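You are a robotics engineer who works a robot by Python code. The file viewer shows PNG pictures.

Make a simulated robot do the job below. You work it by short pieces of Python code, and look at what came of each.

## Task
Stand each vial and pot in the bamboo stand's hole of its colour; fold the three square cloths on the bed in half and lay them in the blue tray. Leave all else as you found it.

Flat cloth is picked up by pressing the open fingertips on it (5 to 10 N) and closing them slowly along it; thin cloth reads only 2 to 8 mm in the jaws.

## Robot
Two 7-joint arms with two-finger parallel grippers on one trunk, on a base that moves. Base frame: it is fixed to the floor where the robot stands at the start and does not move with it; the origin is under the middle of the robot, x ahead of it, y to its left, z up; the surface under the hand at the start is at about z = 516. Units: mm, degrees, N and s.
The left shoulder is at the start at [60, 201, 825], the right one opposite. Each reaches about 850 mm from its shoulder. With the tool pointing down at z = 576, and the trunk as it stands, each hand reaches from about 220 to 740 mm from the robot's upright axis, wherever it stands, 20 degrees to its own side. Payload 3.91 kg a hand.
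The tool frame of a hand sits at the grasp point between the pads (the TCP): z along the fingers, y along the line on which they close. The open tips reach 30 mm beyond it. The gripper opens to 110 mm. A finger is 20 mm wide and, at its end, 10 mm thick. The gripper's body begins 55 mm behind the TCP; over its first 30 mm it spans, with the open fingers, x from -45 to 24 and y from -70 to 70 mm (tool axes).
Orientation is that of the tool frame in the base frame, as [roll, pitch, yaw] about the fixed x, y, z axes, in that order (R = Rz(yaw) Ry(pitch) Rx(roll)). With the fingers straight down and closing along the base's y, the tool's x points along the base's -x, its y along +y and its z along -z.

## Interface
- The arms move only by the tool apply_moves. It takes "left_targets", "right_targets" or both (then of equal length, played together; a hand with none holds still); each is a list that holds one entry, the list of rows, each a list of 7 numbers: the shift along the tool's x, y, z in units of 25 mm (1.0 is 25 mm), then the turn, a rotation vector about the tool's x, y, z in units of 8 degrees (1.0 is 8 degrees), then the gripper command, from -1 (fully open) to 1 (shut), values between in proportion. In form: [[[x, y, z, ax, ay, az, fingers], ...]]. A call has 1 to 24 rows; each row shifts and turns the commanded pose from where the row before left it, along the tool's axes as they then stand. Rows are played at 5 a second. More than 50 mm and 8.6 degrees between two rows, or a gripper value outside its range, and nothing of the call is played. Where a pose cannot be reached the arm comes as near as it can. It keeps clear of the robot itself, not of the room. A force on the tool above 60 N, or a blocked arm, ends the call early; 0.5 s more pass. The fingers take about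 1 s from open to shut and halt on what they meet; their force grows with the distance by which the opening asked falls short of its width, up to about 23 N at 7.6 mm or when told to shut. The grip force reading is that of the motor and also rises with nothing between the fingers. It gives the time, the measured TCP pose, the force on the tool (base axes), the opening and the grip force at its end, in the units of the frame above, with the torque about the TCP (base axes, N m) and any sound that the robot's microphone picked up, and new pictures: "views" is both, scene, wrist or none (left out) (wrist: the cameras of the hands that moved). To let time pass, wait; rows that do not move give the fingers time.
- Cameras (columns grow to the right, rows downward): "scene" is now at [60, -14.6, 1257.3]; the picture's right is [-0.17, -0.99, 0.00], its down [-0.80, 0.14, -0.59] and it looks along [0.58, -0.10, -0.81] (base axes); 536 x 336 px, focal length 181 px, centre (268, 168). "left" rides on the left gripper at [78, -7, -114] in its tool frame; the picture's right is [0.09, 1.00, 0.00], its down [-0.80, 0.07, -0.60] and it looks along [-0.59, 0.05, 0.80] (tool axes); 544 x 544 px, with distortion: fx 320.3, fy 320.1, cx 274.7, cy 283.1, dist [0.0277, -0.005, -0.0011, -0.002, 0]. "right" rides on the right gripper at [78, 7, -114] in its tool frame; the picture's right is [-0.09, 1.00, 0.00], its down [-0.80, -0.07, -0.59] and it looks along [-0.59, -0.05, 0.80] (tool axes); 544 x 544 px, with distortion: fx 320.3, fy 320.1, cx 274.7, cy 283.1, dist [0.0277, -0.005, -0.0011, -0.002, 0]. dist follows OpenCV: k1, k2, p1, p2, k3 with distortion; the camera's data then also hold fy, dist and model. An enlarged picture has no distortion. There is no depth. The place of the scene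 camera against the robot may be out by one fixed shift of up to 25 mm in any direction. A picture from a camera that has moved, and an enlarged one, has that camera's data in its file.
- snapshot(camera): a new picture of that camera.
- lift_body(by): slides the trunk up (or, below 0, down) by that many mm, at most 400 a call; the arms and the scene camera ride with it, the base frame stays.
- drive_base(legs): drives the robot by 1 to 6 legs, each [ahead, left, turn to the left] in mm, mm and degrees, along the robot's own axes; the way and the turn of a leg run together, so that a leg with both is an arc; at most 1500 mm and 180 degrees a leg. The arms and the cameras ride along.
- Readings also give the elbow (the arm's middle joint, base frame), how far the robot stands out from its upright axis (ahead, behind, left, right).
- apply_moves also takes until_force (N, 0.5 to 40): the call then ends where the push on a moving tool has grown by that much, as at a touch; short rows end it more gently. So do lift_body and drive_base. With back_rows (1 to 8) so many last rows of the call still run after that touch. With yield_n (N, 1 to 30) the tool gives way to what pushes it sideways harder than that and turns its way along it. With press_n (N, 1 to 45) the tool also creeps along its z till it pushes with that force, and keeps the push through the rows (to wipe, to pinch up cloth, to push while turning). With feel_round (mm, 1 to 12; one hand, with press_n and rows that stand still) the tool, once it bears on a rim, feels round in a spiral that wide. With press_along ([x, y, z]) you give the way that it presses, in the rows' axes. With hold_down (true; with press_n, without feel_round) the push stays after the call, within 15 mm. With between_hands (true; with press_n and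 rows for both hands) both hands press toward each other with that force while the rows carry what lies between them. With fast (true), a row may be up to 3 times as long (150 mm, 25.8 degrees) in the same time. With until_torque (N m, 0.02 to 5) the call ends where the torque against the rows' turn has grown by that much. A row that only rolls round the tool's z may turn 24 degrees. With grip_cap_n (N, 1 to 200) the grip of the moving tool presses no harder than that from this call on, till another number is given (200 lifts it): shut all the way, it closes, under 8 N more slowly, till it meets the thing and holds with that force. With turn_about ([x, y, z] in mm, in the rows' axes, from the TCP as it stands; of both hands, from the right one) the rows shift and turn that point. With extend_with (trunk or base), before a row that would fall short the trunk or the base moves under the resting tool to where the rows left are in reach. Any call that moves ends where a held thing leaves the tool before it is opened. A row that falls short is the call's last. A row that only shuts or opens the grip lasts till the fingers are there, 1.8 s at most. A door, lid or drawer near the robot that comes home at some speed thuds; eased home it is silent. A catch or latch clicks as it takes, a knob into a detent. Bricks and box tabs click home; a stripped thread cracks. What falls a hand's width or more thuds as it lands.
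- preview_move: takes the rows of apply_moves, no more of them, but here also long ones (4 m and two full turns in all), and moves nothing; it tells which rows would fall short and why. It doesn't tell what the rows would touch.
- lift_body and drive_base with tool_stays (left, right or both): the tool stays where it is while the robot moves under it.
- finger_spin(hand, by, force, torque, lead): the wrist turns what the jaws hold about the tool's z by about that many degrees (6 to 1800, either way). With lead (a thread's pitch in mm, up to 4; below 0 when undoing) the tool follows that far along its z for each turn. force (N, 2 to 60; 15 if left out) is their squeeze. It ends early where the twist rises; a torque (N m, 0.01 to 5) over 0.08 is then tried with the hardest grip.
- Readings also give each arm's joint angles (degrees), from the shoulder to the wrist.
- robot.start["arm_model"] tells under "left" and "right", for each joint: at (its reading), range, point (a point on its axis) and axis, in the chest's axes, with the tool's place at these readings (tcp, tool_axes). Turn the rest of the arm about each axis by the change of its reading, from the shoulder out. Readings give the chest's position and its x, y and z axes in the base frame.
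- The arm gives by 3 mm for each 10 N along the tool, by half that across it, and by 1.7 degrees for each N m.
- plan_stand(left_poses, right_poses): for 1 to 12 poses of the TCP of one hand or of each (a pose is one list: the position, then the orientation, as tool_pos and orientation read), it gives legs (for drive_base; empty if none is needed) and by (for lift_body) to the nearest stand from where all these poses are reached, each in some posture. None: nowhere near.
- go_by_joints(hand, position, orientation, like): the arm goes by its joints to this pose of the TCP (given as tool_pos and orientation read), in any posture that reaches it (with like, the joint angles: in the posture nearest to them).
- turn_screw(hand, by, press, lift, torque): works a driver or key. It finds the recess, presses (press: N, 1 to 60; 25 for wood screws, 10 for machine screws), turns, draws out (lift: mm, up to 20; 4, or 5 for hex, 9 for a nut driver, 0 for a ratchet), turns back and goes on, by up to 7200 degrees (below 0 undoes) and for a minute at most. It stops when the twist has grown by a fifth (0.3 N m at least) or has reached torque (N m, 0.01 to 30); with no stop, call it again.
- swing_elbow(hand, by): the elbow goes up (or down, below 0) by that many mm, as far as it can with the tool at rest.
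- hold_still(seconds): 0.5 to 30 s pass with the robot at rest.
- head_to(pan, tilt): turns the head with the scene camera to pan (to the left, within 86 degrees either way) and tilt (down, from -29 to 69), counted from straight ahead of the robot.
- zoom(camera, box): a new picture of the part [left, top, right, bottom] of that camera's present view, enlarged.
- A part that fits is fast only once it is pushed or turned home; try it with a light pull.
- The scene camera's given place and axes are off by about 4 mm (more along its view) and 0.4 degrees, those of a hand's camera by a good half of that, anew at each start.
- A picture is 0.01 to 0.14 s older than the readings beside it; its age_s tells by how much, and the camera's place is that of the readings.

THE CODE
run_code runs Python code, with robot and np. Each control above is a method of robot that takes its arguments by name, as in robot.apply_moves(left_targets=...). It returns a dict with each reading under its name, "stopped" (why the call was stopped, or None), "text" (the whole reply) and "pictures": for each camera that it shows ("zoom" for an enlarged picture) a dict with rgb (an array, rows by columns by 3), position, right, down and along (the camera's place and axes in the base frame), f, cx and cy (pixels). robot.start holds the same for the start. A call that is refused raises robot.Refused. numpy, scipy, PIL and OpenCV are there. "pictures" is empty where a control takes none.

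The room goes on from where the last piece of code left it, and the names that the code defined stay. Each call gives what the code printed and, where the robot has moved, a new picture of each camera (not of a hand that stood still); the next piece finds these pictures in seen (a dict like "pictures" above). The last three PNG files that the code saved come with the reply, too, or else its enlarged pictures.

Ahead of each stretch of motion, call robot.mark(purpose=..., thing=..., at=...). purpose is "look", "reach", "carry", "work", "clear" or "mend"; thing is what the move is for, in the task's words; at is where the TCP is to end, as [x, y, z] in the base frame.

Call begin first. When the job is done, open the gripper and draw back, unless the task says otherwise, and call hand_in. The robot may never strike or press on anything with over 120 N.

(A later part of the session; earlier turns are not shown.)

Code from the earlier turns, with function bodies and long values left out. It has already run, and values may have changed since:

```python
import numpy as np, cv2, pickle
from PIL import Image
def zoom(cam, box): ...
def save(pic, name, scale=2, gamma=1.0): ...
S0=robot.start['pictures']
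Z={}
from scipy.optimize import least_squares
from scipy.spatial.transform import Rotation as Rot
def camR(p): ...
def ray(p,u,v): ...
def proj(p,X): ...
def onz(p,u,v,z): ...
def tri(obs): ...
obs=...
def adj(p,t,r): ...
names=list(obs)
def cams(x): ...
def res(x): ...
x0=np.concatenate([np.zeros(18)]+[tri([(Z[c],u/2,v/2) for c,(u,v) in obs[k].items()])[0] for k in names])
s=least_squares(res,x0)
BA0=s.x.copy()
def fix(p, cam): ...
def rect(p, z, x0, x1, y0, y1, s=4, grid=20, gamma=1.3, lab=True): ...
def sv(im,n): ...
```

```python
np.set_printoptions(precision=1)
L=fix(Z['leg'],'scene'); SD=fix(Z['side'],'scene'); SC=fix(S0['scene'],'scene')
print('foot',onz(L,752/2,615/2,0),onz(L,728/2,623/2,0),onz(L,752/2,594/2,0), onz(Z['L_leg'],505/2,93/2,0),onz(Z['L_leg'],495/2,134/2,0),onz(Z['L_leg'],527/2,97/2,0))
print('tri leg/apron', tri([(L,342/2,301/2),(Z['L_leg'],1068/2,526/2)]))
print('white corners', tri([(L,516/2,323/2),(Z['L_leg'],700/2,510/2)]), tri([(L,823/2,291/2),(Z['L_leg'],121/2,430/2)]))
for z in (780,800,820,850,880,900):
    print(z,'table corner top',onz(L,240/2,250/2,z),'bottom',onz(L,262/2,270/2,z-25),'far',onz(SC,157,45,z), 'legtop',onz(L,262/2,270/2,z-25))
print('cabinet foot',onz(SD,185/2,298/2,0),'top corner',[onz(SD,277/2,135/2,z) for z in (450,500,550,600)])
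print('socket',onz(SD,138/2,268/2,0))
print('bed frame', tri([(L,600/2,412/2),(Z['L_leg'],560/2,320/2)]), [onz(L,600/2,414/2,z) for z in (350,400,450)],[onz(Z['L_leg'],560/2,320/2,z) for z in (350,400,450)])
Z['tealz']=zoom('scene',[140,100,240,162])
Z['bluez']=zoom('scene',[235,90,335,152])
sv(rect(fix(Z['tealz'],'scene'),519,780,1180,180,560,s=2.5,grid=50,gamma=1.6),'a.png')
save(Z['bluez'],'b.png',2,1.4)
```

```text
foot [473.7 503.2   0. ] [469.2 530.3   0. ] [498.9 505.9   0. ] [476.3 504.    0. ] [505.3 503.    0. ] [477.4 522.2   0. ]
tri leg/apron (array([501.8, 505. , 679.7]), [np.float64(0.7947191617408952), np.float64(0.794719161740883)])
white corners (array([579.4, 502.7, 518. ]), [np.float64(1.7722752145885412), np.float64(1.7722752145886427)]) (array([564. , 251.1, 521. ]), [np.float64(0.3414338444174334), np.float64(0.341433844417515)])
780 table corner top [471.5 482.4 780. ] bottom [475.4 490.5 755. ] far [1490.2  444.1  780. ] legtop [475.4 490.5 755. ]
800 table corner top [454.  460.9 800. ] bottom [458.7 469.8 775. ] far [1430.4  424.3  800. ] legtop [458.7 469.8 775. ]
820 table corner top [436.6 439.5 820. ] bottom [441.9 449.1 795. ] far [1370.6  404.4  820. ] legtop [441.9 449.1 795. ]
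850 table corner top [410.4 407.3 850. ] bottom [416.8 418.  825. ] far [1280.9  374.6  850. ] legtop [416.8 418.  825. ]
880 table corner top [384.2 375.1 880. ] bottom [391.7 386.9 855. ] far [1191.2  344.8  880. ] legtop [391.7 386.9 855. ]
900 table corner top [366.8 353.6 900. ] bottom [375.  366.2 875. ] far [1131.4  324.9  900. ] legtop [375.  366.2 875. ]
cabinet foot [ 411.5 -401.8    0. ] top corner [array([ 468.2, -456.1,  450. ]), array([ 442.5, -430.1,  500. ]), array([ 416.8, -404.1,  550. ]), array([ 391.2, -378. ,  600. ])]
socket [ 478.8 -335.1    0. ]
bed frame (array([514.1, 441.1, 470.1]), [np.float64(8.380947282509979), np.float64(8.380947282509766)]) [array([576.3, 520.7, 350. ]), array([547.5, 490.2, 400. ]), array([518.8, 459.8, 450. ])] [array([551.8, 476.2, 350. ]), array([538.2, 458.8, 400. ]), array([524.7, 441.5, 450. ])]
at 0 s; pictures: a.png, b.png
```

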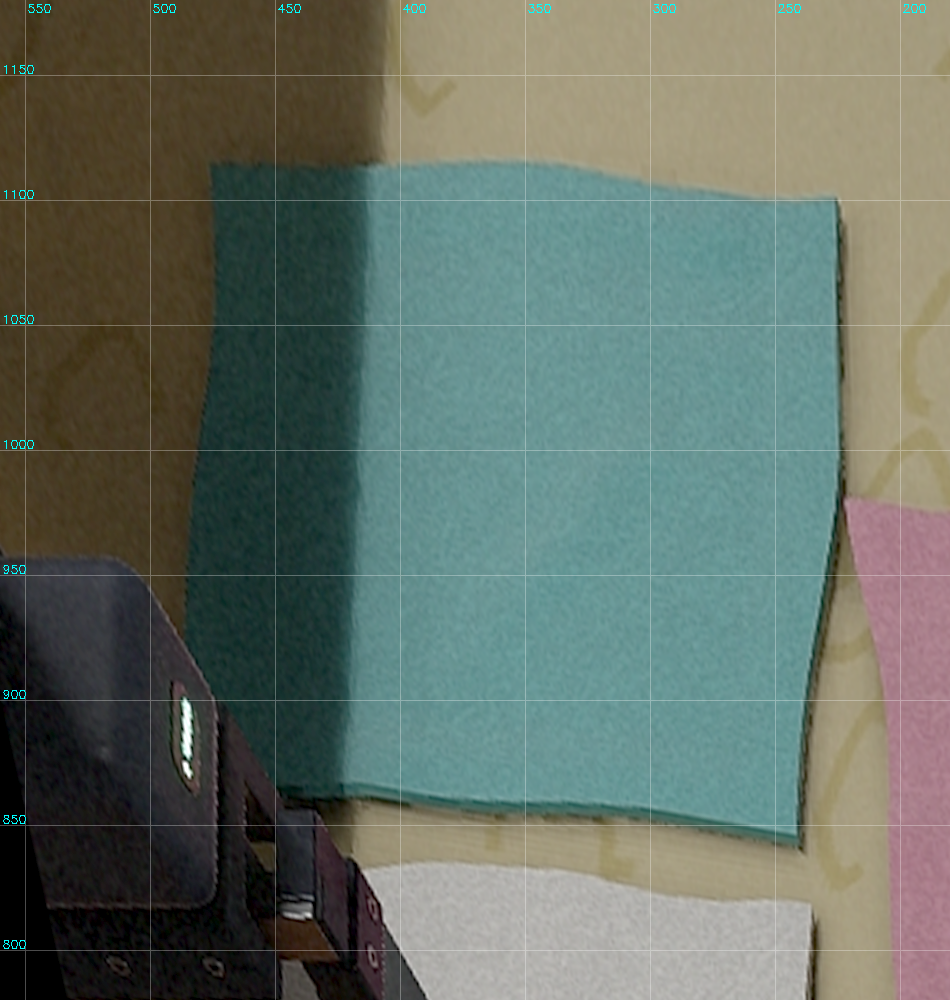

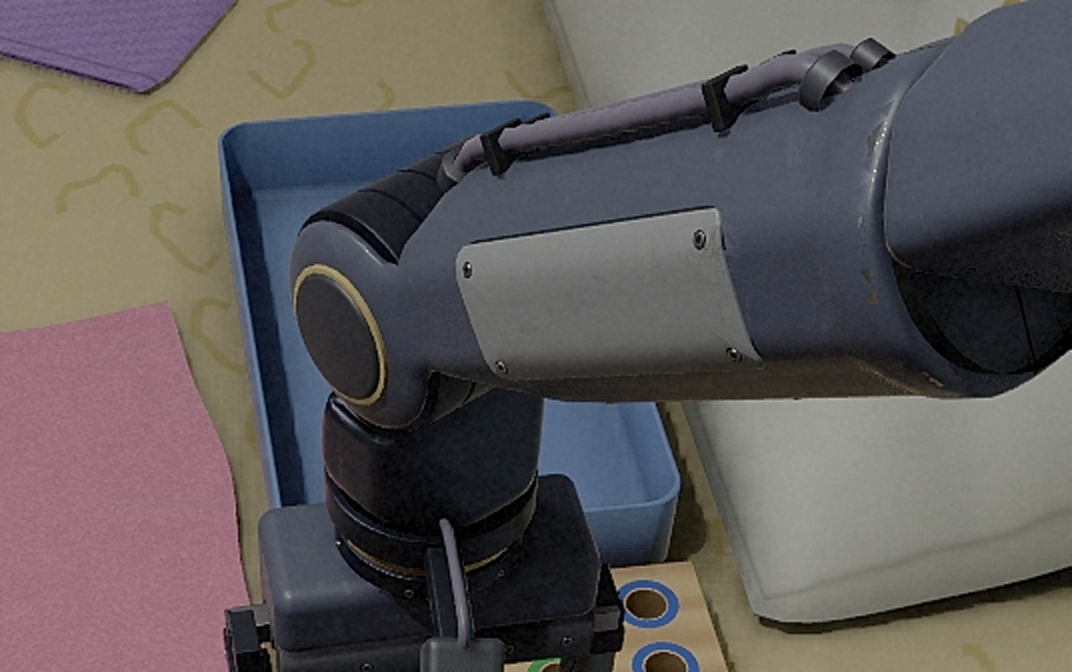

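```python
TL=fix(Z['trayL'],'scene')
OBJ={k:BA0[18+3*j:21+3*j].copy() for j,k in enumerate(names) if not k.startswith(('h_','stand'))}
OBJ['white']=onz(TL,329/2,290/2,565); OBJ['purple']=onz(TL,808/2,249/2,565); OBJ['blue2']=onz(TL,887/2,302/2,579.8)
print(OBJ)
robot.mark(purpose='reach',thing='vials and pots',at=[679,-137,685])
r=robot.drive_base(legs=[[170,0,0]])
print(r['text'])
last=r
```

```text
{'red1': array([631.3, 194.9, 579.7]), 'black': array([570.6, 181.7, 565.2]), 'green1': array([569.8, 140. , 580. ]), 'orange': array([594.5,  86.2, 564.4]), 'yellow1': array([570.4,  45.7, 579.6]), 'blue1': array([601.8,  36.9, 579.7]), 'red2': array([631.9,  30.8, 579.8]), 'yellow2': array([565.4, -67.1, 579.8]), 'green2': array([610.9, -66.1, 579.7]), 'white': array([611.1, 142.4, 565. ]), 'purple': array([600.5, -11.2, 565. ]), 'blue2': array([563.5, -34.1, 579.8])}
time_s: 1.8
left_tool_pos: [650.7, 292.1, 785.4]
left_orientation: [180.0, -0.2, 179.9]
left_ft_force: [0.1, 0.2, 0.1]
left_torque: [-0.03, 0.02, 0.0]
left_width: 110.0
left_grasp_force: 0.1
left_joint angles: [-0.9, 23.4, -6.4, 89.9, -19.1, 66.2, 2.7]
left_elbow: [364.0, 306.0, 1118.0]
right_tool_pos: [679.1, -137.6, 685.4]
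right_orientation: [-179.9, -0.1, 180.0]
right_ft_force: [0.2, -0.1, -0.1]
right_torque: [0.01, 0.01, 0.0]
right_width: 110.0
right_grasp_force: 0.0
right_joint angles: [-7.5, 42.0, 4.3, 90.7, -28.0, 54.8, 28.6]
right_elbow: [454.0, -260.0, 1072.0]
trunk travel left (down, up): [-269.0, 321.0]
robot x, y, heading: [168.8, -0.6, 0.2]
stands out: [560.0, 290.0, 370.0, 330.0]
chest position: [171.5, 0.3, 825.2]
chest axes: [[1.0, 0.0, -0.0024], [0.0, 1.0, -0.0003], [0.0024, 0.0003, 1.0]]
head pan, tilt: [-9.7, 54.0]
at 2 s; pictures: scene, right, left
```

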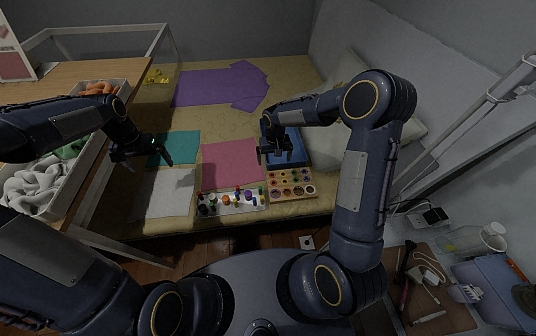

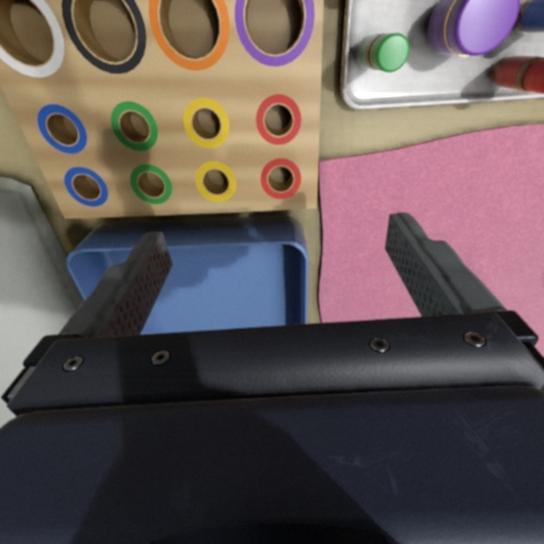

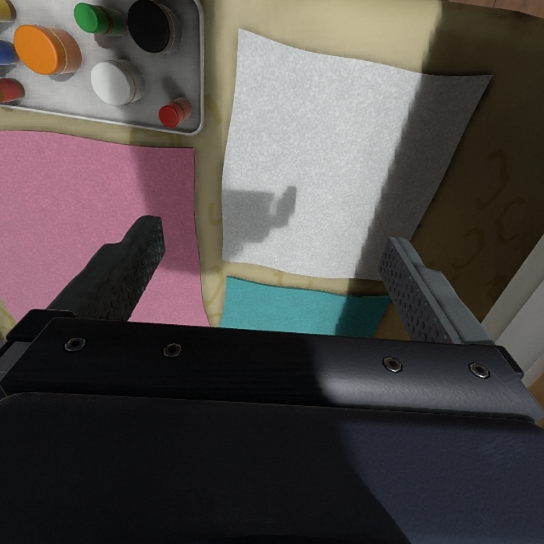

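```python
from scipy.ndimage import map_coordinates, gaussian_filter1d
S1=dict(seen)
Z['s1_stand']=zoom('scene',[250,158,330,208])
Z['s1_tray']=zoom('scene',[190,176,270,226])
Z['r1_stand']=zoom('right',[10,0,330,320])
Z['r1_tray']=zoom('right',[330,0,544,214])
Z['l1_tray']=zoom('left',[0,0,220,220])
def samp(p,P):
    uv=proj(p,P.reshape(-1,3))
    off=0.5
    im=np.asarray(p['rgb']).astype(np.float32)
    out=np.stack([map_coordinates(im[:,:,c],[uv[:,1]-off,uv[:,0]-off],order=1,cval=np.nan) for c in range(3)],1)
    return out.reshape(P.shape[:-1]+(3,)),uv.reshape(P.shape[:-1]+(2,))
def edges(p,c,r,w=2.0,angs=None,minc=6):
    if angs is None: angs=np.linspace(0,2*np.pi,72,endpoint=False)
    rr=np.arange(r-w,r+w+1e-6,0.1)
    P=np.stack([c[0]+np.cos(angs)[:,None]*rr,c[1]+np.sin(angs)[:,None]*rr,np.full((len(angs),len(rr)),c[2])],-1)
    I,uv=samp(p,P)
    G=np.linalg.norm(gaussian_filter1d(I,3,axis=1,order=1,mode='nearest'),axis=2)*10
    out=[];UV=[]
    for i in range(len(angs)):
        if np.isnan(G[i]).any(): continue
        j=np.argmax(G[i])
        if j<2 or j>len(rr)-3 or G[i,j]<minc: continue
        out.append(P[i,j]);UV.append(uv[i,j])
    return np.array(out),np.array(UV)
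def fitc(p,c,r,w=2.0,half=False,fixr=False,it=3,span=95):
    c=np.array(c,float)
    for k in range(it):
        angs=None
        if half:
            d=c[:2]-np.array(p['position'])[:2]; a=np.arctan2(d[1],d[0]); angs=a+np.radians(np.linspace(-span,span,60))
        E,UV=edges(p,c,r,w if k==0 else min(w,1.3),angs)
        if len(E)<15: return None
        f=lambda x:np.hypot(E[:,0]-x[0],E[:,1]-x[1])-(r if fixr else x[2])
        s=least_squares(f,[c[0],c[1],r],loss='cauchy',f_scale=0.2)
        c[:2]=s.x[:2]; r=r if fixr else s.x[2]
        e=np.hypot(E[:,0]-c[0],E[:,1]-c[1])-r
    ok=np.abs(e)<0.35
    return dict(c=c,r=r,n=int(ok.sum()),rms=float(np.sqrt(np.mean(e[ok]**2))) if ok.any() else 9,uv=UV[ok])
def holes(x):  # x0,y0,ang,pitch,d1,d2,z
    a=np.radians(x[2]);ex=np.array([np.cos(a),np.sin(a)]);ey=np.array([np.sin(a),-np.cos(a)]);H={}
    for i,(k,v) in enumerate(zip(['purple','orange','black','white'],['red','yellow','green','blue'])):
        b=np.array(x[:2])+ey*x[3]*i
        H[k]=np.r_[b,x[6]];H[v+'N']=np.r_[b+ex*x[4],x[6]];H[v+'F']=np.r_[b+ex*x[5],x[6]]
    return H
HX=[588.8,-130,-2.3,52.1,56.2,98.2,544.6];H=holes(HX)
CAM={'trayR':'scene','R_stand':'right','s1_stand':'scene','r1_stand':'right','trayL':'scene','s1_tray':'scene','R_tray':'right','r1_tray':'right','L_tray':'left','l1_tray':'left'}
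np.set_printoptions(precision=2)
FH={}
for z in ['trayR','R_stand','s1_stand','r1_stand']:
    p=fix(Z[z],CAM[z])
    for k,c in H.items():
        f=fitc(p,c,16.2 if k[-1] in 'NF' else 24.2,w=2.2)
        if f and f['n']>40: FH[z,k]=f; print(z,k,f['c'][:2],(f['c']-c)[:2],round(f['r'],2),f['n'],round(f['rms'],2))
sv(rect(fix(Z['s1_tray'],'scene'),579.8,530,680,-100,230,s=4),'a.png')
sv(rect(fix(Z['r1_stand'],'right'),544.6,530,760,-330,-80,s=4),'b.png')
sv(rect(fix(Z['s1_stand'],'scene'),544.6,530,760,-330,-80,s=4),'c.png')
```

```text
trayR purple [ 589.13 -130.32] [ 0.33 -0.32] 24.28 72 0.12
trayR redN [ 645.17 -132.45] [ 0.21 -0.19] 16.26 50 0.12
trayR orange [ 586.95 -182.34] [ 0.24 -0.28] 24.27 71 0.12
trayR black [ 584.87 -234.41] [ 0.25 -0.29] 24.25 63 0.11
trayR white [ 582.68 -286.41] [ 0.15 -0.24] 24.35 71 0.1
trayR blueN [ 638.62 -288.55] [-0.06 -0.12] 16.21 72 0.12
trayR blueF [ 680.63 -290.13] [-0.02 -0.02] 16.25 56 0.12
R_stand purple [ 588.96 -129.72] [0.16 0.28] 24.2 72 0.06
R_stand redN [ 645.07 -131.93] [0.11 0.33] 16.13 72 0.07
R_stand orange [ 586.96 -181.78] [0.25 0.27] 24.22 72 0.08
R_stand yellowN [ 643.1  -184.01] [0.24 0.31] 16.14 72 0.13
R_stand black [ 584.96 -233.79] [0.34 0.32] 24.08 54 0.09
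R_stand greenN [ 641.07 -236.07] [0.3 0.3] 16.13 72 0.07
s1_stand purple [ 588.94 -130.26] [ 0.14 -0.26] 24.31 72 0.09
s1_stand redN [ 645.03 -132.38] [ 0.07 -0.12] 16.3 72 0.09
s1_stand redF [ 687.08 -134.02] [ 0.16 -0.08] 16.27 72 0.13
s1_stand orange [ 586.84 -182.31] [ 0.13 -0.26] 24.3 72 0.11
s1_stand yellowN [ 642.9  -184.48] [ 0.04 -0.16] 16.33 69 0.13
s1_stand yellowF [ 684.89 -186.07] [ 0.06 -0.07] 16.34 71 0.13
s1_stand black [ 584.74 -234.36] [ 0.12 -0.25] 24.24 72 0.1
s1_stand greenN [ 640.78 -236.51] [ 0.   -0.14] 16.28 72 0.09
s1_stand greenF [ 682.85 -238.1 ] [ 0.11 -0.05] 16.28 72 0.12
s1_stand white [ 582.61 -286.37] [ 0.08 -0.19] 24.34 72 0.11
s1_stand blueN [ 638.66 -288.52] [-0.02 -0.09] 16.24 72 0.1
s1_stand blueF [ 680.67 -290.1 ] [0.02 0.02] 16.25 72 0.12
r1_stand purple [ 589.1  -129.76] [0.3  0.24] 24.24 43 0.06
r1_stand redN [ 645.11 -131.98] [0.16 0.28] 16.21 72 0.04
r1_stand redF [ 687.11 -133.61] [0.19 0.34] 16.19 72 0.05
r1_stand orange [ 587.07 -181.75] [0.36 0.31] 24.24 45 0.06
r1_stand yellowN [ 643.06 -183.98] [0.2  0.33] 16.23 72 0.08
r1_stand yellowF [ 685.06 -185.62] [0.23 0.38] 16.26 72 0.08
r1_stand black [ 585.02 -233.77] [0.41 0.34] 24.18 47 0.06
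r1_stand greenN [ 641.04 -235.99] [0.27 0.38] 16.2 72 0.05
r1_stand greenF [ 683.06 -237.66] [0.32 0.4 ] 16.17 72 0.05
r1_stand blueN [ 639.   -288.04] [0.32 0.39] 16.2 72 0.04
r1_stand blueF [ 681.03 -289.7 ] [0.38 0.41] 16.16 72 0.05
at 2 s; pictures: a.png, b.png, c.png
```

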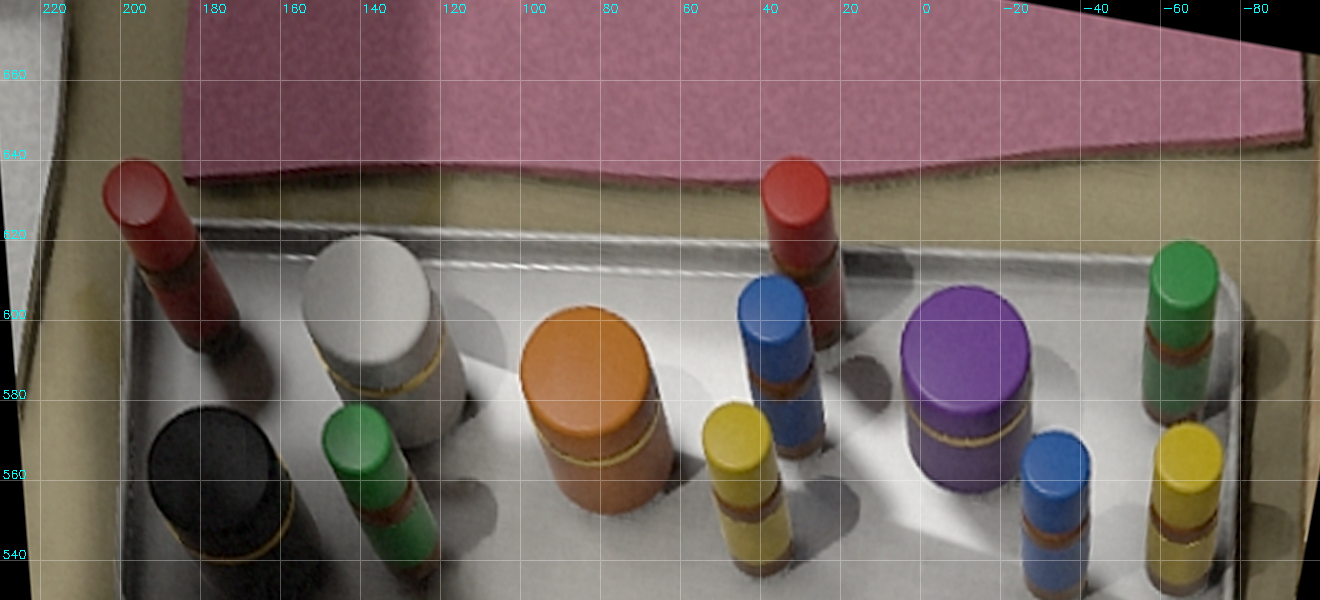

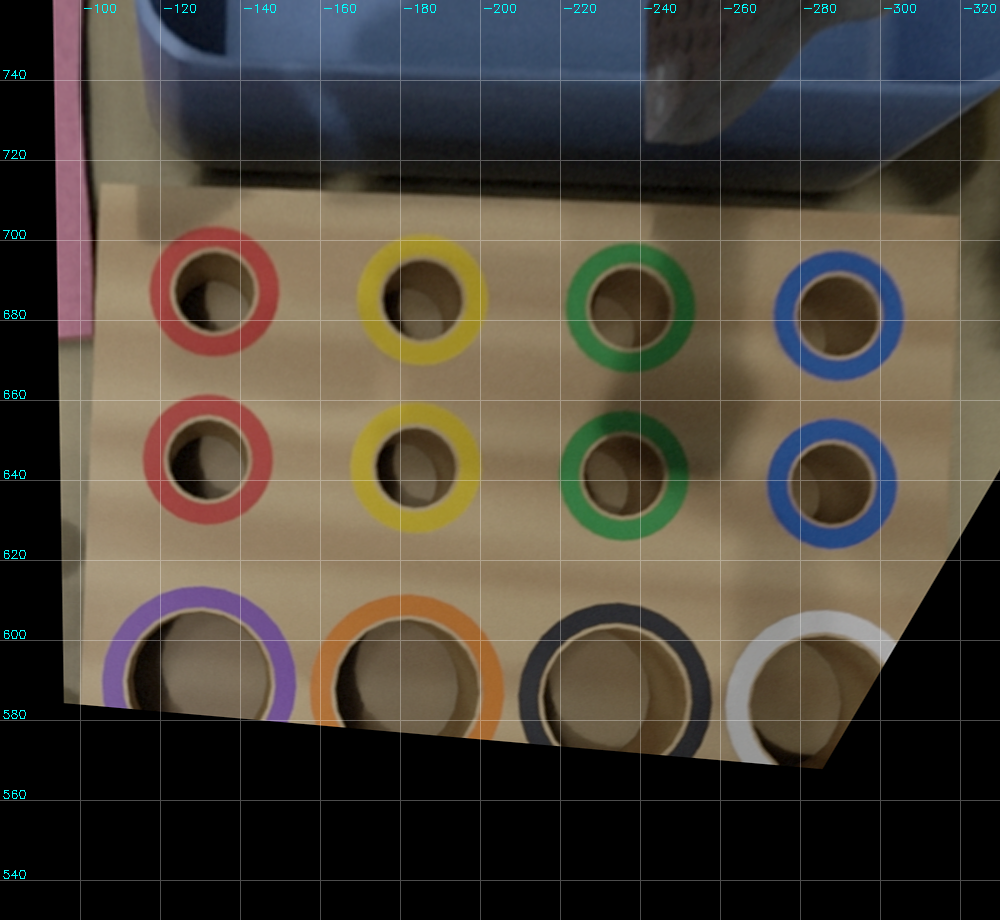

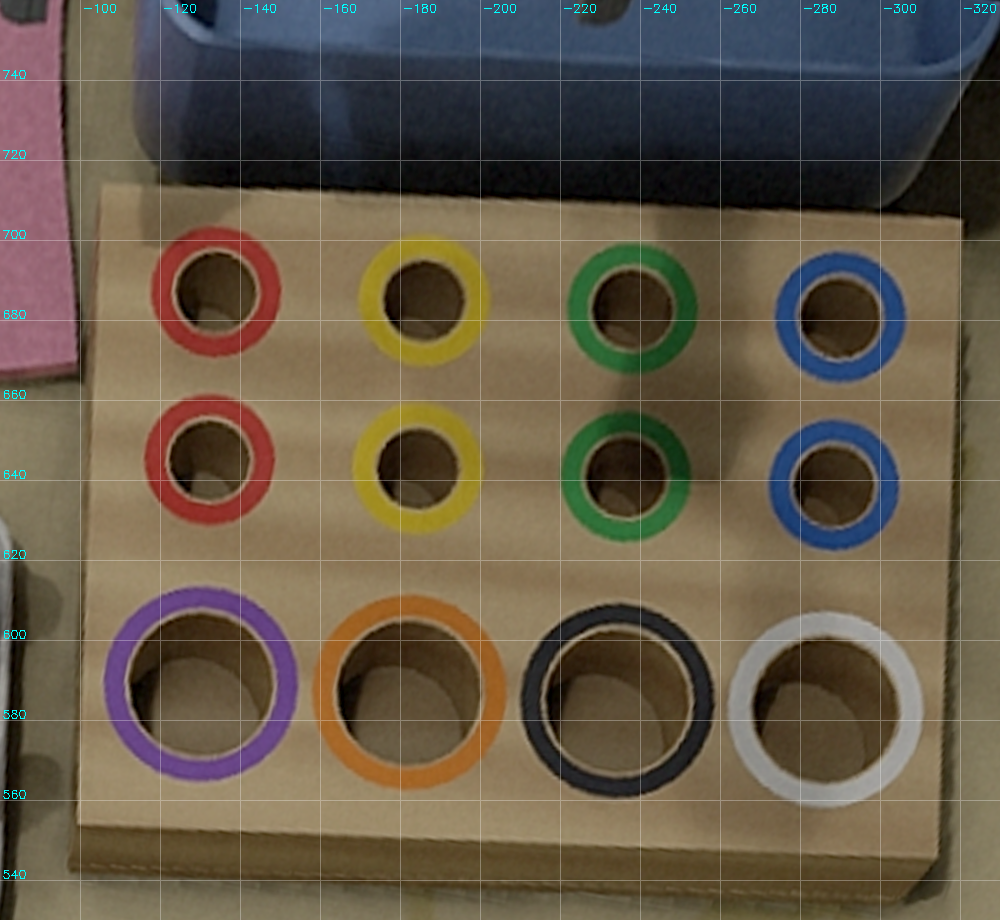

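```python
HX=[589.05,-129.75,-2.24,52.05,56.08,98.1,544.6];H=holes(HX)
print({k:(FH['r1_stand',k]['c']-H[k])[:2] for k in H if ('r1_stand',k) in FH})
FO={}
isv=lambda k:k[-1] in '12'
for k,c in OBJ.items():
    for z in ['trayL','s1_tray','R_tray','r1_tray','L_tray','l1_tray']:
        p=fix(Z[z],CAM[z]); c=c.copy(); c[2]=579.3 if isv(k) else 564.3
        uv=proj(p,c)[0]
        if not(10<uv[0]<p['rgb'].shape[1]-10 and 10<uv[1]<p['rgb'].shape[0]-10): continue
        f=fitc(p,c,8.5 if isv(k) else 16.5,w=1.8,half=True,span=85)
        if f and f['n']>35: FO[z,k]=f; print(k,z,f['c'][:2],round(f['r'],2),f['n'],round(f['rms'],2))
save(zoom('right',[130,180,450,340]),'a.png',2,1.8)
```

```text
{'purple': array([ 0.05, -0.01]), 'redN': array([ 0.03, -0.03]), 'redF': array([ 0.03, -0.02]), 'orange': array([0.06, 0.01]), 'yellowN': array([ 0.01, -0.03]), 'yellowF': array([ 0.02, -0.02]), 'black': array([ 0.04, -0.  ]), 'greenN': array([ 0.03, -0.03]), 'greenF': array([ 0.06, -0.05]), 'blueN': array([ 0.02, -0.06]), 'blueF': array([ 0.05, -0.09])}
red1 trayL [632.51 195.91] 8.62 60 0.12
red1 s1_tray [631.97 195.95] 8.66 60 0.08
red1 L_tray [633.97 194.7 ] 8.56 60 0.08
red1 l1_tray [632.91 196.39] 8.74 58 0.06
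black trayL [570.51 182.01] 16.49 60 0.1
black s1_tray [570.2 181.9] 16.58 60 0.09
black L_tray [571.69 182.17] 16.64 40 0.06
green1 trayL [571.01 141.21] 8.59 56 0.12
green1 s1_tray [570.47 141.14] 8.62 59 0.09
green1 L_tray [571.76 140.35] 8.52 45 0.07
green1 l1_tray [571.53 142.31] 8.7 60 0.04
orange trayL [595.58  86.45] 16.65 55 0.13
orange s1_tray [595.49  86.46] 16.68 60 0.1
orange L_tray [596.76  86.8 ] 16.59 60 0.06
yellow1 trayL [571.75  45.91] 8.58 58 0.09
yellow1 s1_tray [571.2   45.97] 8.63 59 0.07
yellow1 R_tray [571.1   46.63] 8.45 60 0.06
yellow1 L_tray [572.07  45.39] 8.48 60 0.06
blue1 trayL [603.32  37.19] 8.66 59 0.13
blue1 s1_tray [603.02  37.16] 8.53 58 0.09
blue1 R_tray [602.59  37.61] 8.43 57 0.04
blue1 L_tray [603.73  36.57] 8.68 57 0.07
red2 trayL [632.96  31.09] 8.62 60 0.12
red2 s1_tray [632.76  31.06] 8.45 56 0.15
red2 L_tray [633.58  30.03] 8.58 59 0.08
yellow2 trayL [566.36 -67.24] 8.49 60 0.1
yellow2 s1_tray [566.03 -67.11] 8.46 60 0.1
yellow2 R_tray [565.58 -66.68] 8.61 58 0.07
green2 trayL [612.03 -66.23] 8.57 59 0.11
green2 s1_tray [611.59 -66.2 ] 8.71 60 0.11
green2 R_tray [611.39 -65.65] 8.62 60 0.04
green2 r1_tray [611.58 -66.99] 8.97 43 0.16
white trayL [614.3 142.7] 16.28 57 0.11
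white s1_tray [613.79 142.55] 16.55 55 0.14
purple trayL [600.92 -10.85] 16.64 50 0.13
purple s1_tray [600.83 -10.84] 16.63 60 0.11
purple r1_tray [601.65 -11.23] 16.45 37 0.06
blue2 trayL [564.47 -34.09] 8.61 57 0.11
blue2 s1_tray [564.11 -34.12] 8.56 56 0.11
at 2 s; pictures: a.png
```

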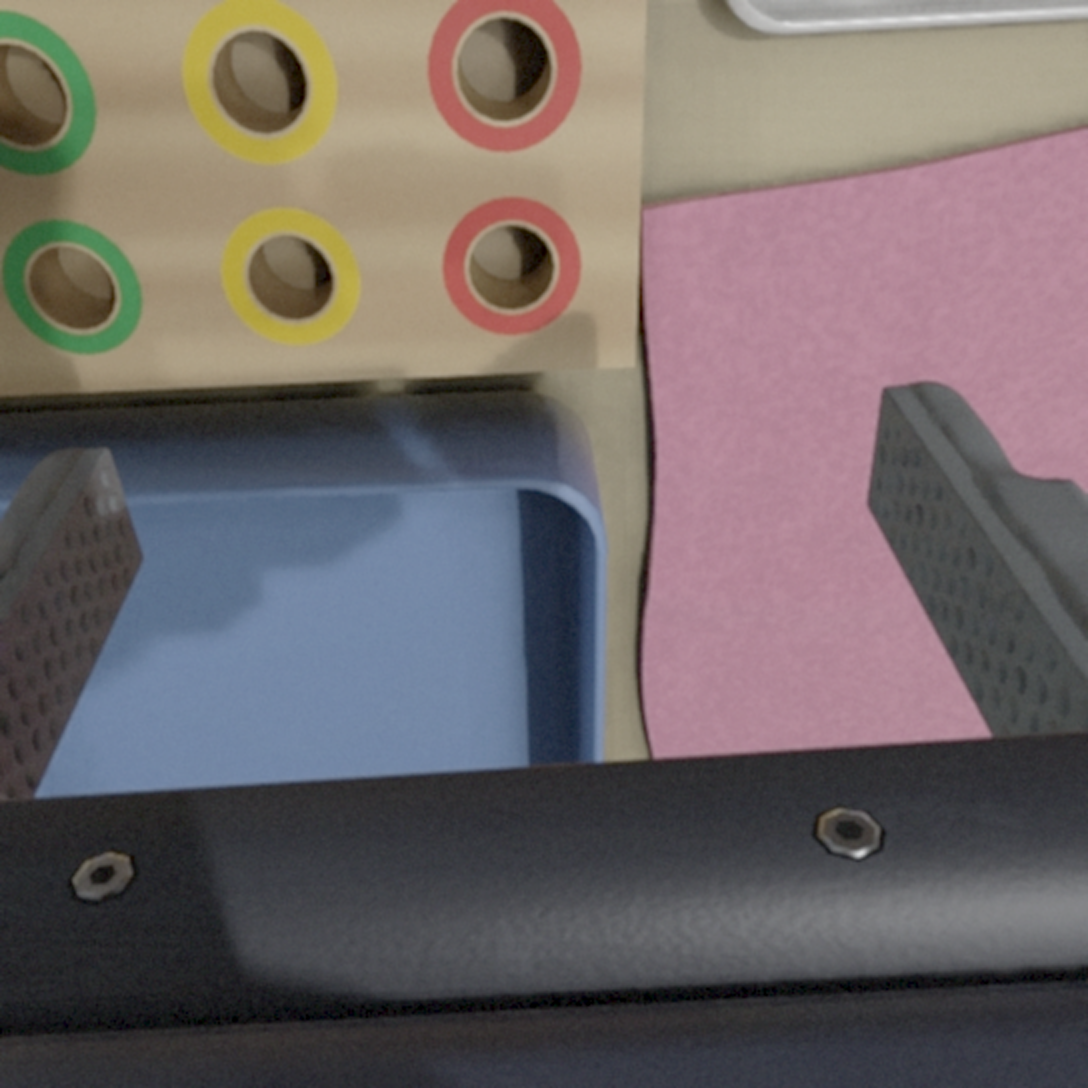

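```python
from scipy.spatial.transform import Slerp
ST={}
def upd(r):
    global last
    last=r
    for h in('left','right'):
        ST[h]=dict(p=np.array(r[h+'_tool_pos'],float),R=Rot.from_euler('xyz',r[h+'_orientation'],degrees=True),w=r[h+'_width'])
    return r
upd(last)
pz=zoom('right',[130,180,450,340])
def intool(p,h,u,v,z):
    o,d=ray(p,u,v);Ri=ST[h]['R'].inv();o=Ri.apply(o-ST[h]['p']);d=Ri.apply(d);return o+d*(z-o[2])/d[2]
for uv in[(108,448),(143,555),(884,388),(868,502)]:
    print(uv,intool(pz,'right',uv[0]/2,uv[1]/2,30))
for k in OBJ:
    f=FO['s1_tray',k]['c'].copy(); f[:2]+=[-0.2,0.45]; f[2]=579.8 if isv(k) else 564.8; OBJ[k]=f
print(OBJ)
def RD(yaw=0,lean=0,side=0):
    # tool down; yaw about base z; lean: fingers point forward (+x of yawed frame); side: fingers point to +y
    return Rot.from_euler('z',yaw,degrees=True)*Rot.from_euler('y',-lean,degrees=True)*Rot.from_euler('x',side,degrees=True)*Rot.from_euler('xyz',[180,0,180],degrees=True)
def clear(k,yaw,rest,w,ztip):
    c=OBJ[k];a=np.radians(yaw);ex=np.array([np.cos(a),np.sin(a)]);ey=np.array([-np.sin(a),np.cos(a)]);m=99
    for j in rest:
        if j==k: continue
        d=OBJ[j][:2]-c[:2];x=abs(d@ex);y=abs(d@ey);h=OBJ[j][2]-ztip
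        th=10 if h<15 else (13 if h<28 else 20)
        m=min(m,np.hypot(max(x-10.5,0),max(y-(w/2+th),0))-(8.5 if isv(j) else 16.5))
    return m
order=['green2','yellow2','blue2','red2','blue1','yellow1','green1','red1','purple','orange','white','black']
for i,k in enumerate(order):
    print(k,[(y,round(clear(k,y,order[i:],32 if isv(k) else 48,555 if isv(k) else 548))) for y in(-90,-60,-45,-30,-15,0,15,30,45,60)])
```

```text
(108, 448) [  7.96 -55.94  30.  ]
(143, 555) [-10.82 -55.96  30.  ]
(884, 388) [ 7.61 56.5  30.  ]
(868, 502) [-11.08  56.43  30.  ]
{'red1': array([631.77, 196.4 , 579.8 ]), 'black': array([570.  , 182.35, 564.8 ]), 'green1': array([570.27, 141.59, 579.8 ]), 'orange': array([595.29,  86.91, 564.8 ]), 'yellow1': array([571.  ,  46.42, 579.8 ]), 'blue1': array([602.82,  37.61, 579.8 ]), 'red2': array([632.56,  31.51, 579.8 ]), 'yellow2': array([565.83, -66.66, 579.8 ]), 'green2': array([611.39, -65.75, 579.8 ]), 'white': array([613.59, 143.  , 564.8 ]), 'purple': array([600.63, -10.39, 564.8 ]), 'blue2': array([563.91, -33.67, 579.8 ])}
green2 [(-90, 8), (-60, 7), (-45, 13), (-30, 15), (-15, 12), (0, 13), (15, 14), (30, 12), (45, 13), (60, 8)]
yellow2 [(-90, 14), (-60, 11), (-45, 6), (-30, -1), (-15, -6), (0, -5), (15, -5), (30, -4), (45, 3), (60, 9)]
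blue2 [(-90, 0), (-60, 1), (-45, 0), (-30, -1), (-15, 3), (0, 10), (15, 14), (30, 16), (45, 15), (60, 12)]
red2 [(-90, -8), (-60, 1), (-45, 6), (-30, 10), (-15, 8), (0, 10), (15, 8), (30, 4), (45, -2), (60, -8)]
blue1 [(-90, -6), (-60, 5), (-45, 7), (-30, 4), (-15, 4), (0, 5), (15, 4), (30, 4), (45, -3), (60, -6)]
yellow1 [(-90, 13), (-60, 3), (-45, 3), (-30, 5), (-15, 3), (0, 4), (15, 8), (30, 14), (45, 19), (60, 20)]
green1 [(-90, 1), (-60, -1), (-45, 2), (-30, -3), (-15, -3), (0, -2), (15, -3), (30, -3), (45, 2), (60, 0)]
red1 [(-90, 19), (-60, 15), (-45, 12), (-30, 13), (-15, 14), (0, 12), (15, 13), (30, 17), (45, 24), (60, 22)]
purple [(-90, 70), (-60, 60), (-45, 52), (-30, 45), (-15, 43), (0, 44), (15, 43), (30, 44), (45, 49), (60, 56)]
orange [(-90, 29), (-60, 13), (-45, 6), (-30, 4), (-15, 5), (0, 4), (15, 9), (30, 17), (45, 26), (60, 31)]
white [(-90, 13), (-60, 29), (-45, 32), (-30, 30), (-15, 25), (0, 17), (15, 8), (30, 4), (45, 5), (60, 4)]
black [(-90, 99), (-60, 99), (-45, 99), (-30, 99), (-15, 99), (0, 99), (15, 99), (30, 99), (45, 99), (60, 99)]
at 2 s; pictures: 025_zoom.png
```

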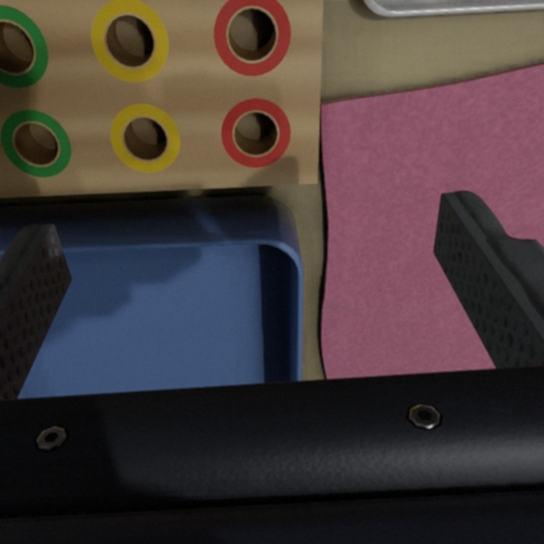

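```python
import functools, itertools
keys=list(OBJ)
WO=lambda k:32 if isv(k) else 48
ZT=lambda k:555 if isv(k) else 548.5
@functools.lru_cache(None)
def best(rest):
    if not rest: return 0,()
    b=(1e9,())
    for k in rest:
        cs=[(max(0,10-clear(k,y,rest,WO(k),ZT(k)))**2+abs(y)*0.08,y) for y in range(-75,61,15)]
        c,y=min(cs); c+=0.002*(OBJ[k][1]+100)*len(rest)+(0.05*len(rest) if not isv(k) else 0)
        s,o=best(tuple(j for j in rest if j!=k))
        if c+s<b[0]: b=(c+s,((k,y,round(clear(k,y,rest,WO(k),ZT(k)))),)+o)
    return b
print(best(tuple(keys)))

G=lambda w:float(np.clip(1-w/55,-1,1))
def rows_from(h,poses,start=None):
    p,R=(ST[h]['p'],ST[h]['R']) if start is None else start
    out=[]
    for q,Q,w in poses:
        out.append([*map(float,R.inv().apply(np.array(q)-p)/25),*map(float,(R.inv()*Q).as_rotvec(degrees=True)/8),G(w)])
        p,R=np.array(q,float),Q
    return out
def chaikin(P,rad):
    # polyline with rounded corners
    P=[np.array(p,float) for p in P];out=[P[0]]
    for i in range(1,len(P)-1):
        a,b=P[i-1]-P[i],P[i+1]-P[i];la,lb=np.linalg.norm(a),np.linalg.norm(b)
        ra=min(rad,la*(0.5 if i>1 else 0.7));rb=min(rad,lb*(0.5 if i<len(P)-2 else 0.7))
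        A,B=P[i]+a/la*ra,P[i]+b/lb*rb
        for t in np.linspace(0,1,12): out.append((1-t)**2*A+2*t*(1-t)*P[i]+t*t*B)
    out.append(P[-1]);return np.array(out)
def path(h,pts,R1,w,v=40,rad=40,rs=(0,1),ws=None,w0=None,n=None,start=None,ease=0.55):
    p0,R0=(ST[h]['p'],ST[h]['R']) if start is None else start
    C=chaikin([p0]+list(pts),rad);s=np.r_[0,np.cumsum(np.linalg.norm(np.diff(C,axis=0),axis=1))];Lg=max(s[-1],1e-6)
    sl=Slerp([0,1],Rot.concatenate([R0,R1]));ang=(R0.inv()*R1).magnitude()*180/np.pi
    for N in ([n] if n else range(1,60)):
        t=np.arange(N+1)/N;u=(1-ease)*t+ease*(0.5-0.5*np.cos(np.pi*t))
        fr=np.clip((t-rs[0])/(rs[1]-rs[0]),0,1)
        if np.diff(u).max()*Lg<=v and np.diff(fr).max()*ang<=8.0: break
    out=[]
    for i in range(1,N+1):
        q=np.array([np.interp(u[i]*Lg,s,C[:,k]) for k in range(3)])
        ww=w if ws is None or u[i]>=ws else w0
        out.append((q,sl(fr[i]),ww))
    return out
def short(r,hs=('left','right')):
    for h in hs:
        print(h,r[h+'_tool_pos'],r[h+'_orientation'],'F',r[h+'_ft_force'],'w',r[h+'_width'],'g',r[h+'_grasp_force'])
    ex=[l for l in r['text'].split('\n') if not l.startswith(('left_','right_','trunk travel','robot x','stands out','chest','head pan','time_s'))]
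    print(' t',r['time_s'],'stopped',r['stopped'],ex)
def go(h,poses,quiet=False,**kw):
    assert len(poses)<=24,len(poses)
    r=upd(robot.apply_moves(**{h+'_targets':[rows_from(h,poses)]},**kw))
    if not quiet: short(r,(h,))
    return r
c=OBJ['green2']
P=path('right',[[c[0],c[1],628]],RD(0),32,v=30)
print(len(P));print(robot.preview_move(right_targets=[rows_from('right',P)])['text'])
```

```text
(np.float64(35.642383697359556), (('green2', 0, 13), ('yellow2', -60, 11), ('blue2', 0, 10), ('purple', 45, 11), ('red2', 0, 11), ('orange', 60, 16), ('blue1', 0, 13), ('yellow1', 0, 58), ('black', -45, 10), ('green1', 0, 16), ('red1', 0, 12), ('white', 0, 99)))
5
every row is in reach
at 2 s; pictures: scene
```

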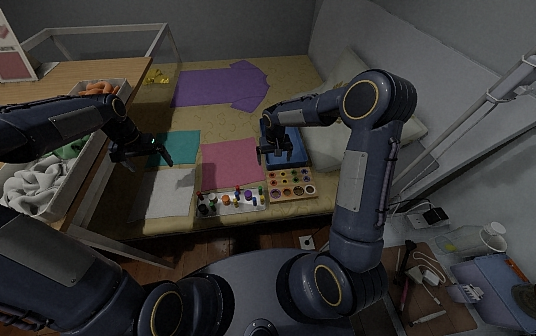

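```python
c=OBJ['green2']
robot.mark(purpose='reach',thing='green vial',at=[c[0],c[1],585])
P=path('right',[[c[0],c[1],650],[c[0],c[1],622]],RD(0),32,v=30,rad=30)
r=go('right',P)
def overlay(p,circs,name,scale=2,gamma=1.3):
    im=((np.asarray(p['rgb'])/255.)**(1/gamma)*255).astype(np.uint8)
    im=cv2.resize(im,None,fx=scale,fy=scale,interpolation=cv2.INTER_CUBIC)
    a=np.linspace(0,2*np.pi,36,endpoint=False)
    for c,rr,col in circs:
        for u,v in proj(p,np.stack([c[0]+rr*np.cos(a),c[1]+rr*np.sin(a),np.full(36,c[2])],1)):
            if abs(u)<5000 and abs(v)<5000: cv2.circle(im,(int(round(u*scale-.5)),int(round(v*scale-.5))),1,col,-1)
    sv(im,name)
pz=zoom('right',[165,120,385,340])
f=fitc(pz,[c[0],c[1],579.3],8.5,half=True,span=85);print(f['c'],f['r'],f['n'],c)
overlay(pz,[(c,8.5,(255,0,255)),([c[0],c[1],520],8.5,(255,0,255))],'a.png')
```

```text
right [611.2, -66.0, 622.8] [-179.8, -0.2, -180.0] F [-0.1, -0.1, 0.0] w 31.6 g 0.0
 t 3.9 stopped None ["right joints allow a turn about the tool's z of: [200.0, -240.0]"]
[610.88 -65.72 579.3 ] 8.590809374271757 60 [611.39 -65.75 579.8 ]
at 4 s; pictures: scene, right, a.png
```

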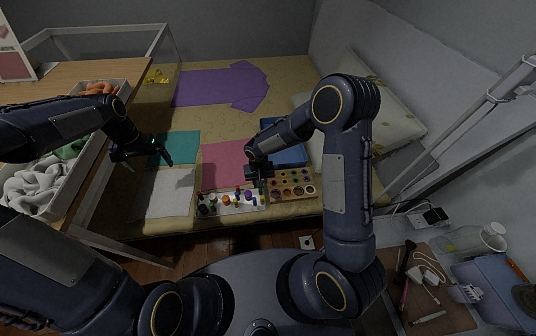

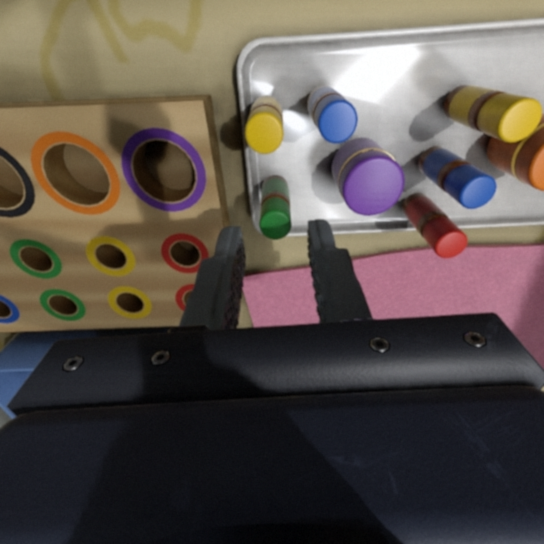

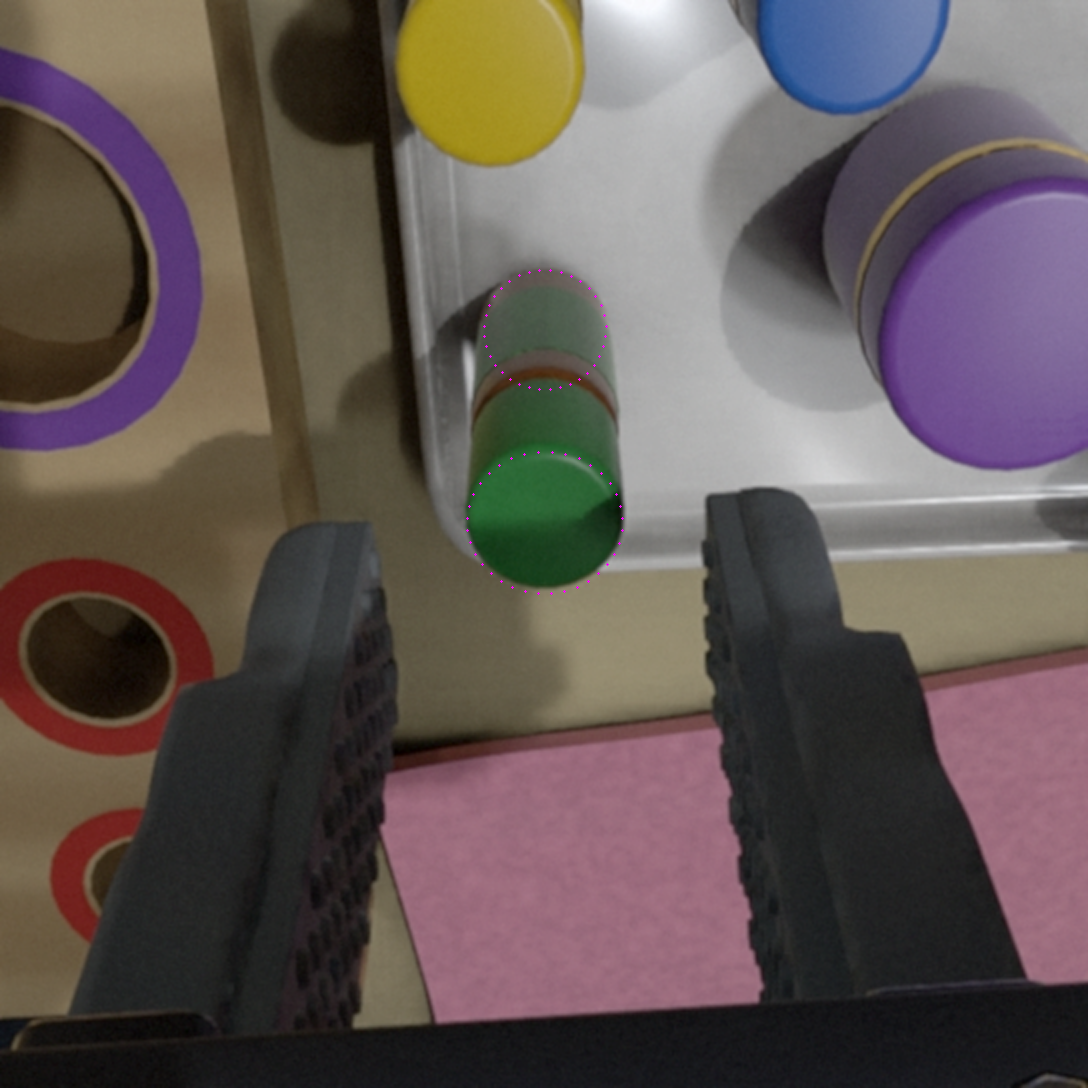

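```python
P=path('right',[[611.0,-65.9,585]],RD(0),32,v=18)
P+=[(P[-1][0],P[-1][1],32),(P[-1][0],P[-1][1],0)]
r=go('right',P,grip_cap_n=12)
GR=ST['right']['p'].copy()
print(GR)
pz=zoom('right',[165,120,385,340])
overlay(pz,[(c,8.5,(255,0,255)),([GR[0],GR[1],520],8.5,(255,0,255))],'a.png')
```

```text
right [610.8, -65.8, 584.7] [179.9, 0.1, 180.0] F [-0.1, 0.0, 0.0] w 16.8 g 10.9
 t 6.5 stopped None ["right joints allow a turn about the tool's z of: [200.0, -240.0]"]
[610.8 -65.8 584.7]
at 7 s; pictures: scene, right, a.png
```

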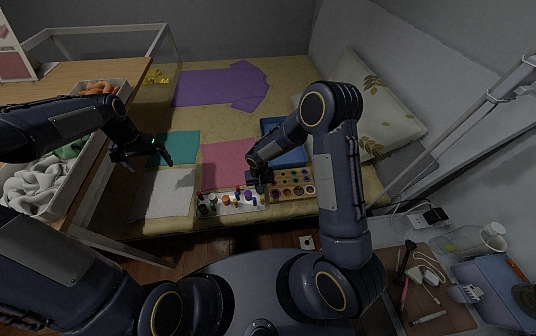

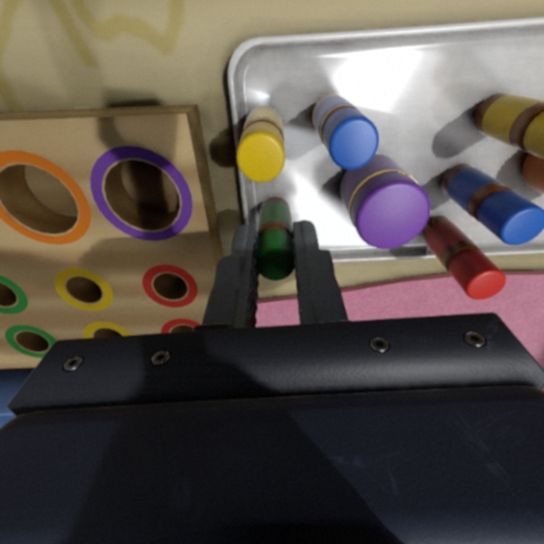

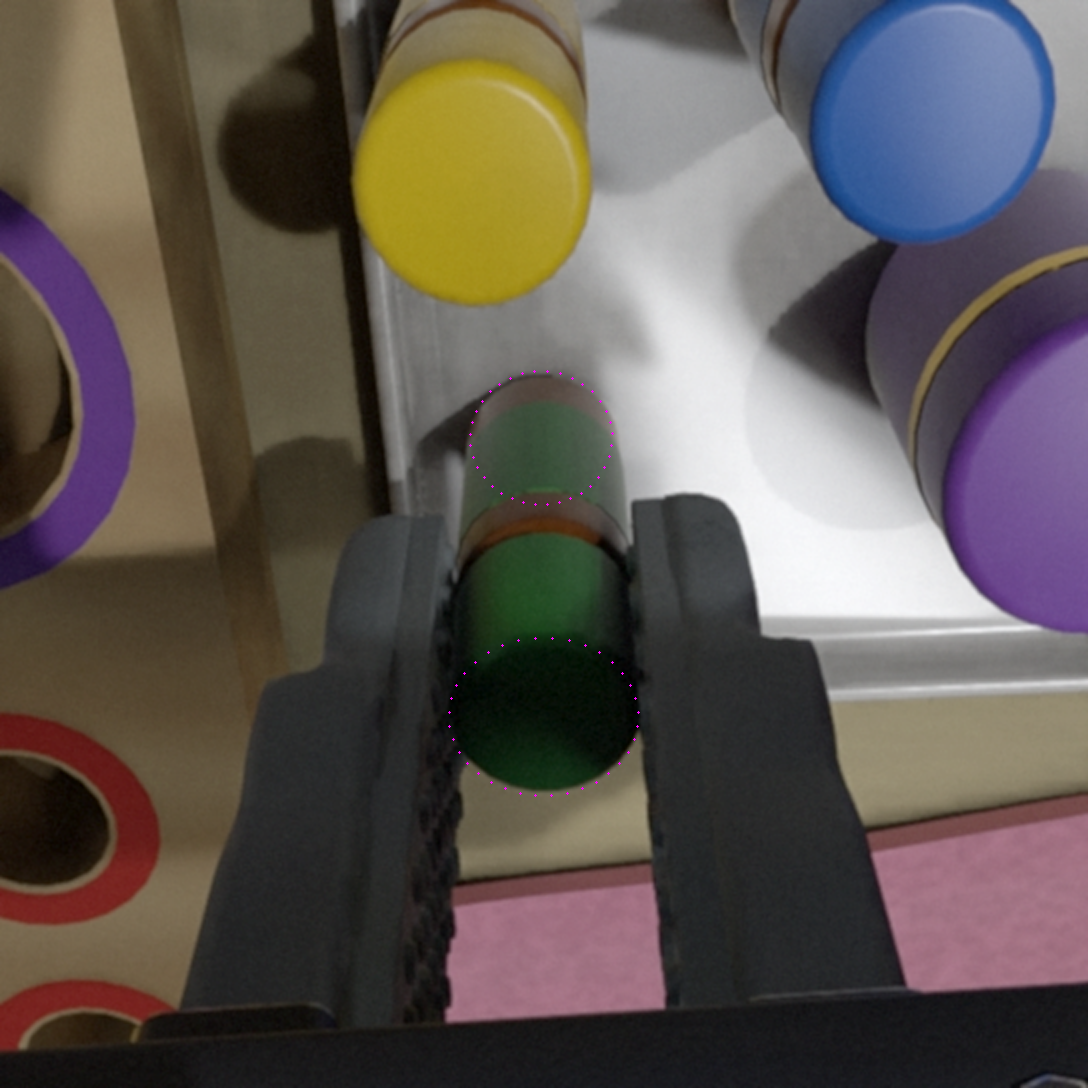

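```python
h=H['greenF']
robot.mark(purpose='carry',thing='green vial',at=[h[0],h[1],588])
P=path('right',[[GR[0],GR[1],650],[h[0],h[1],650],[h[0],h[1],615]],RD(0),0,v=38,rad=35,ease=0.8)
r=go('right',P)
def checkhole(hk,rad,dz,name='a.png'):
    pz=zoom('right',[165,120,385,340]);h=H[hk];t=ST['right']['p'];b=t+ST['right']['R'].apply([0,0,dz])
    f=fitc(pz,h,16.2 if hk[-1] in 'NF' else 24.2,w=2.0,fixr=True)
    print('ring',None if f is None else (f['c'],f['n']),'map',h,'bottom',b)
    overlay(pz,[(h,rad+1.5,(0,255,255)),(b,rad,(255,0,255))],name)
    return f,b
f,b=checkhole('greenF',8.5,64.7)
```

```text
right [683.1, -237.7, 614.8] [-180.0, 0.0, 180.0] F [-0.2, 0.0, -0.2] w 16.8 g 10.6
 t 8.9 stopped None ["right joints allow a turn about the tool's z of: [220.0, -210.0]"]
ring (array([ 682.72, -237.17,  544.6 ]), 55) map [ 683.01 -237.6   544.6 ] bottom [ 683.1 -237.7  550.1]
at 9 s; pictures: scene, right, a.png
```

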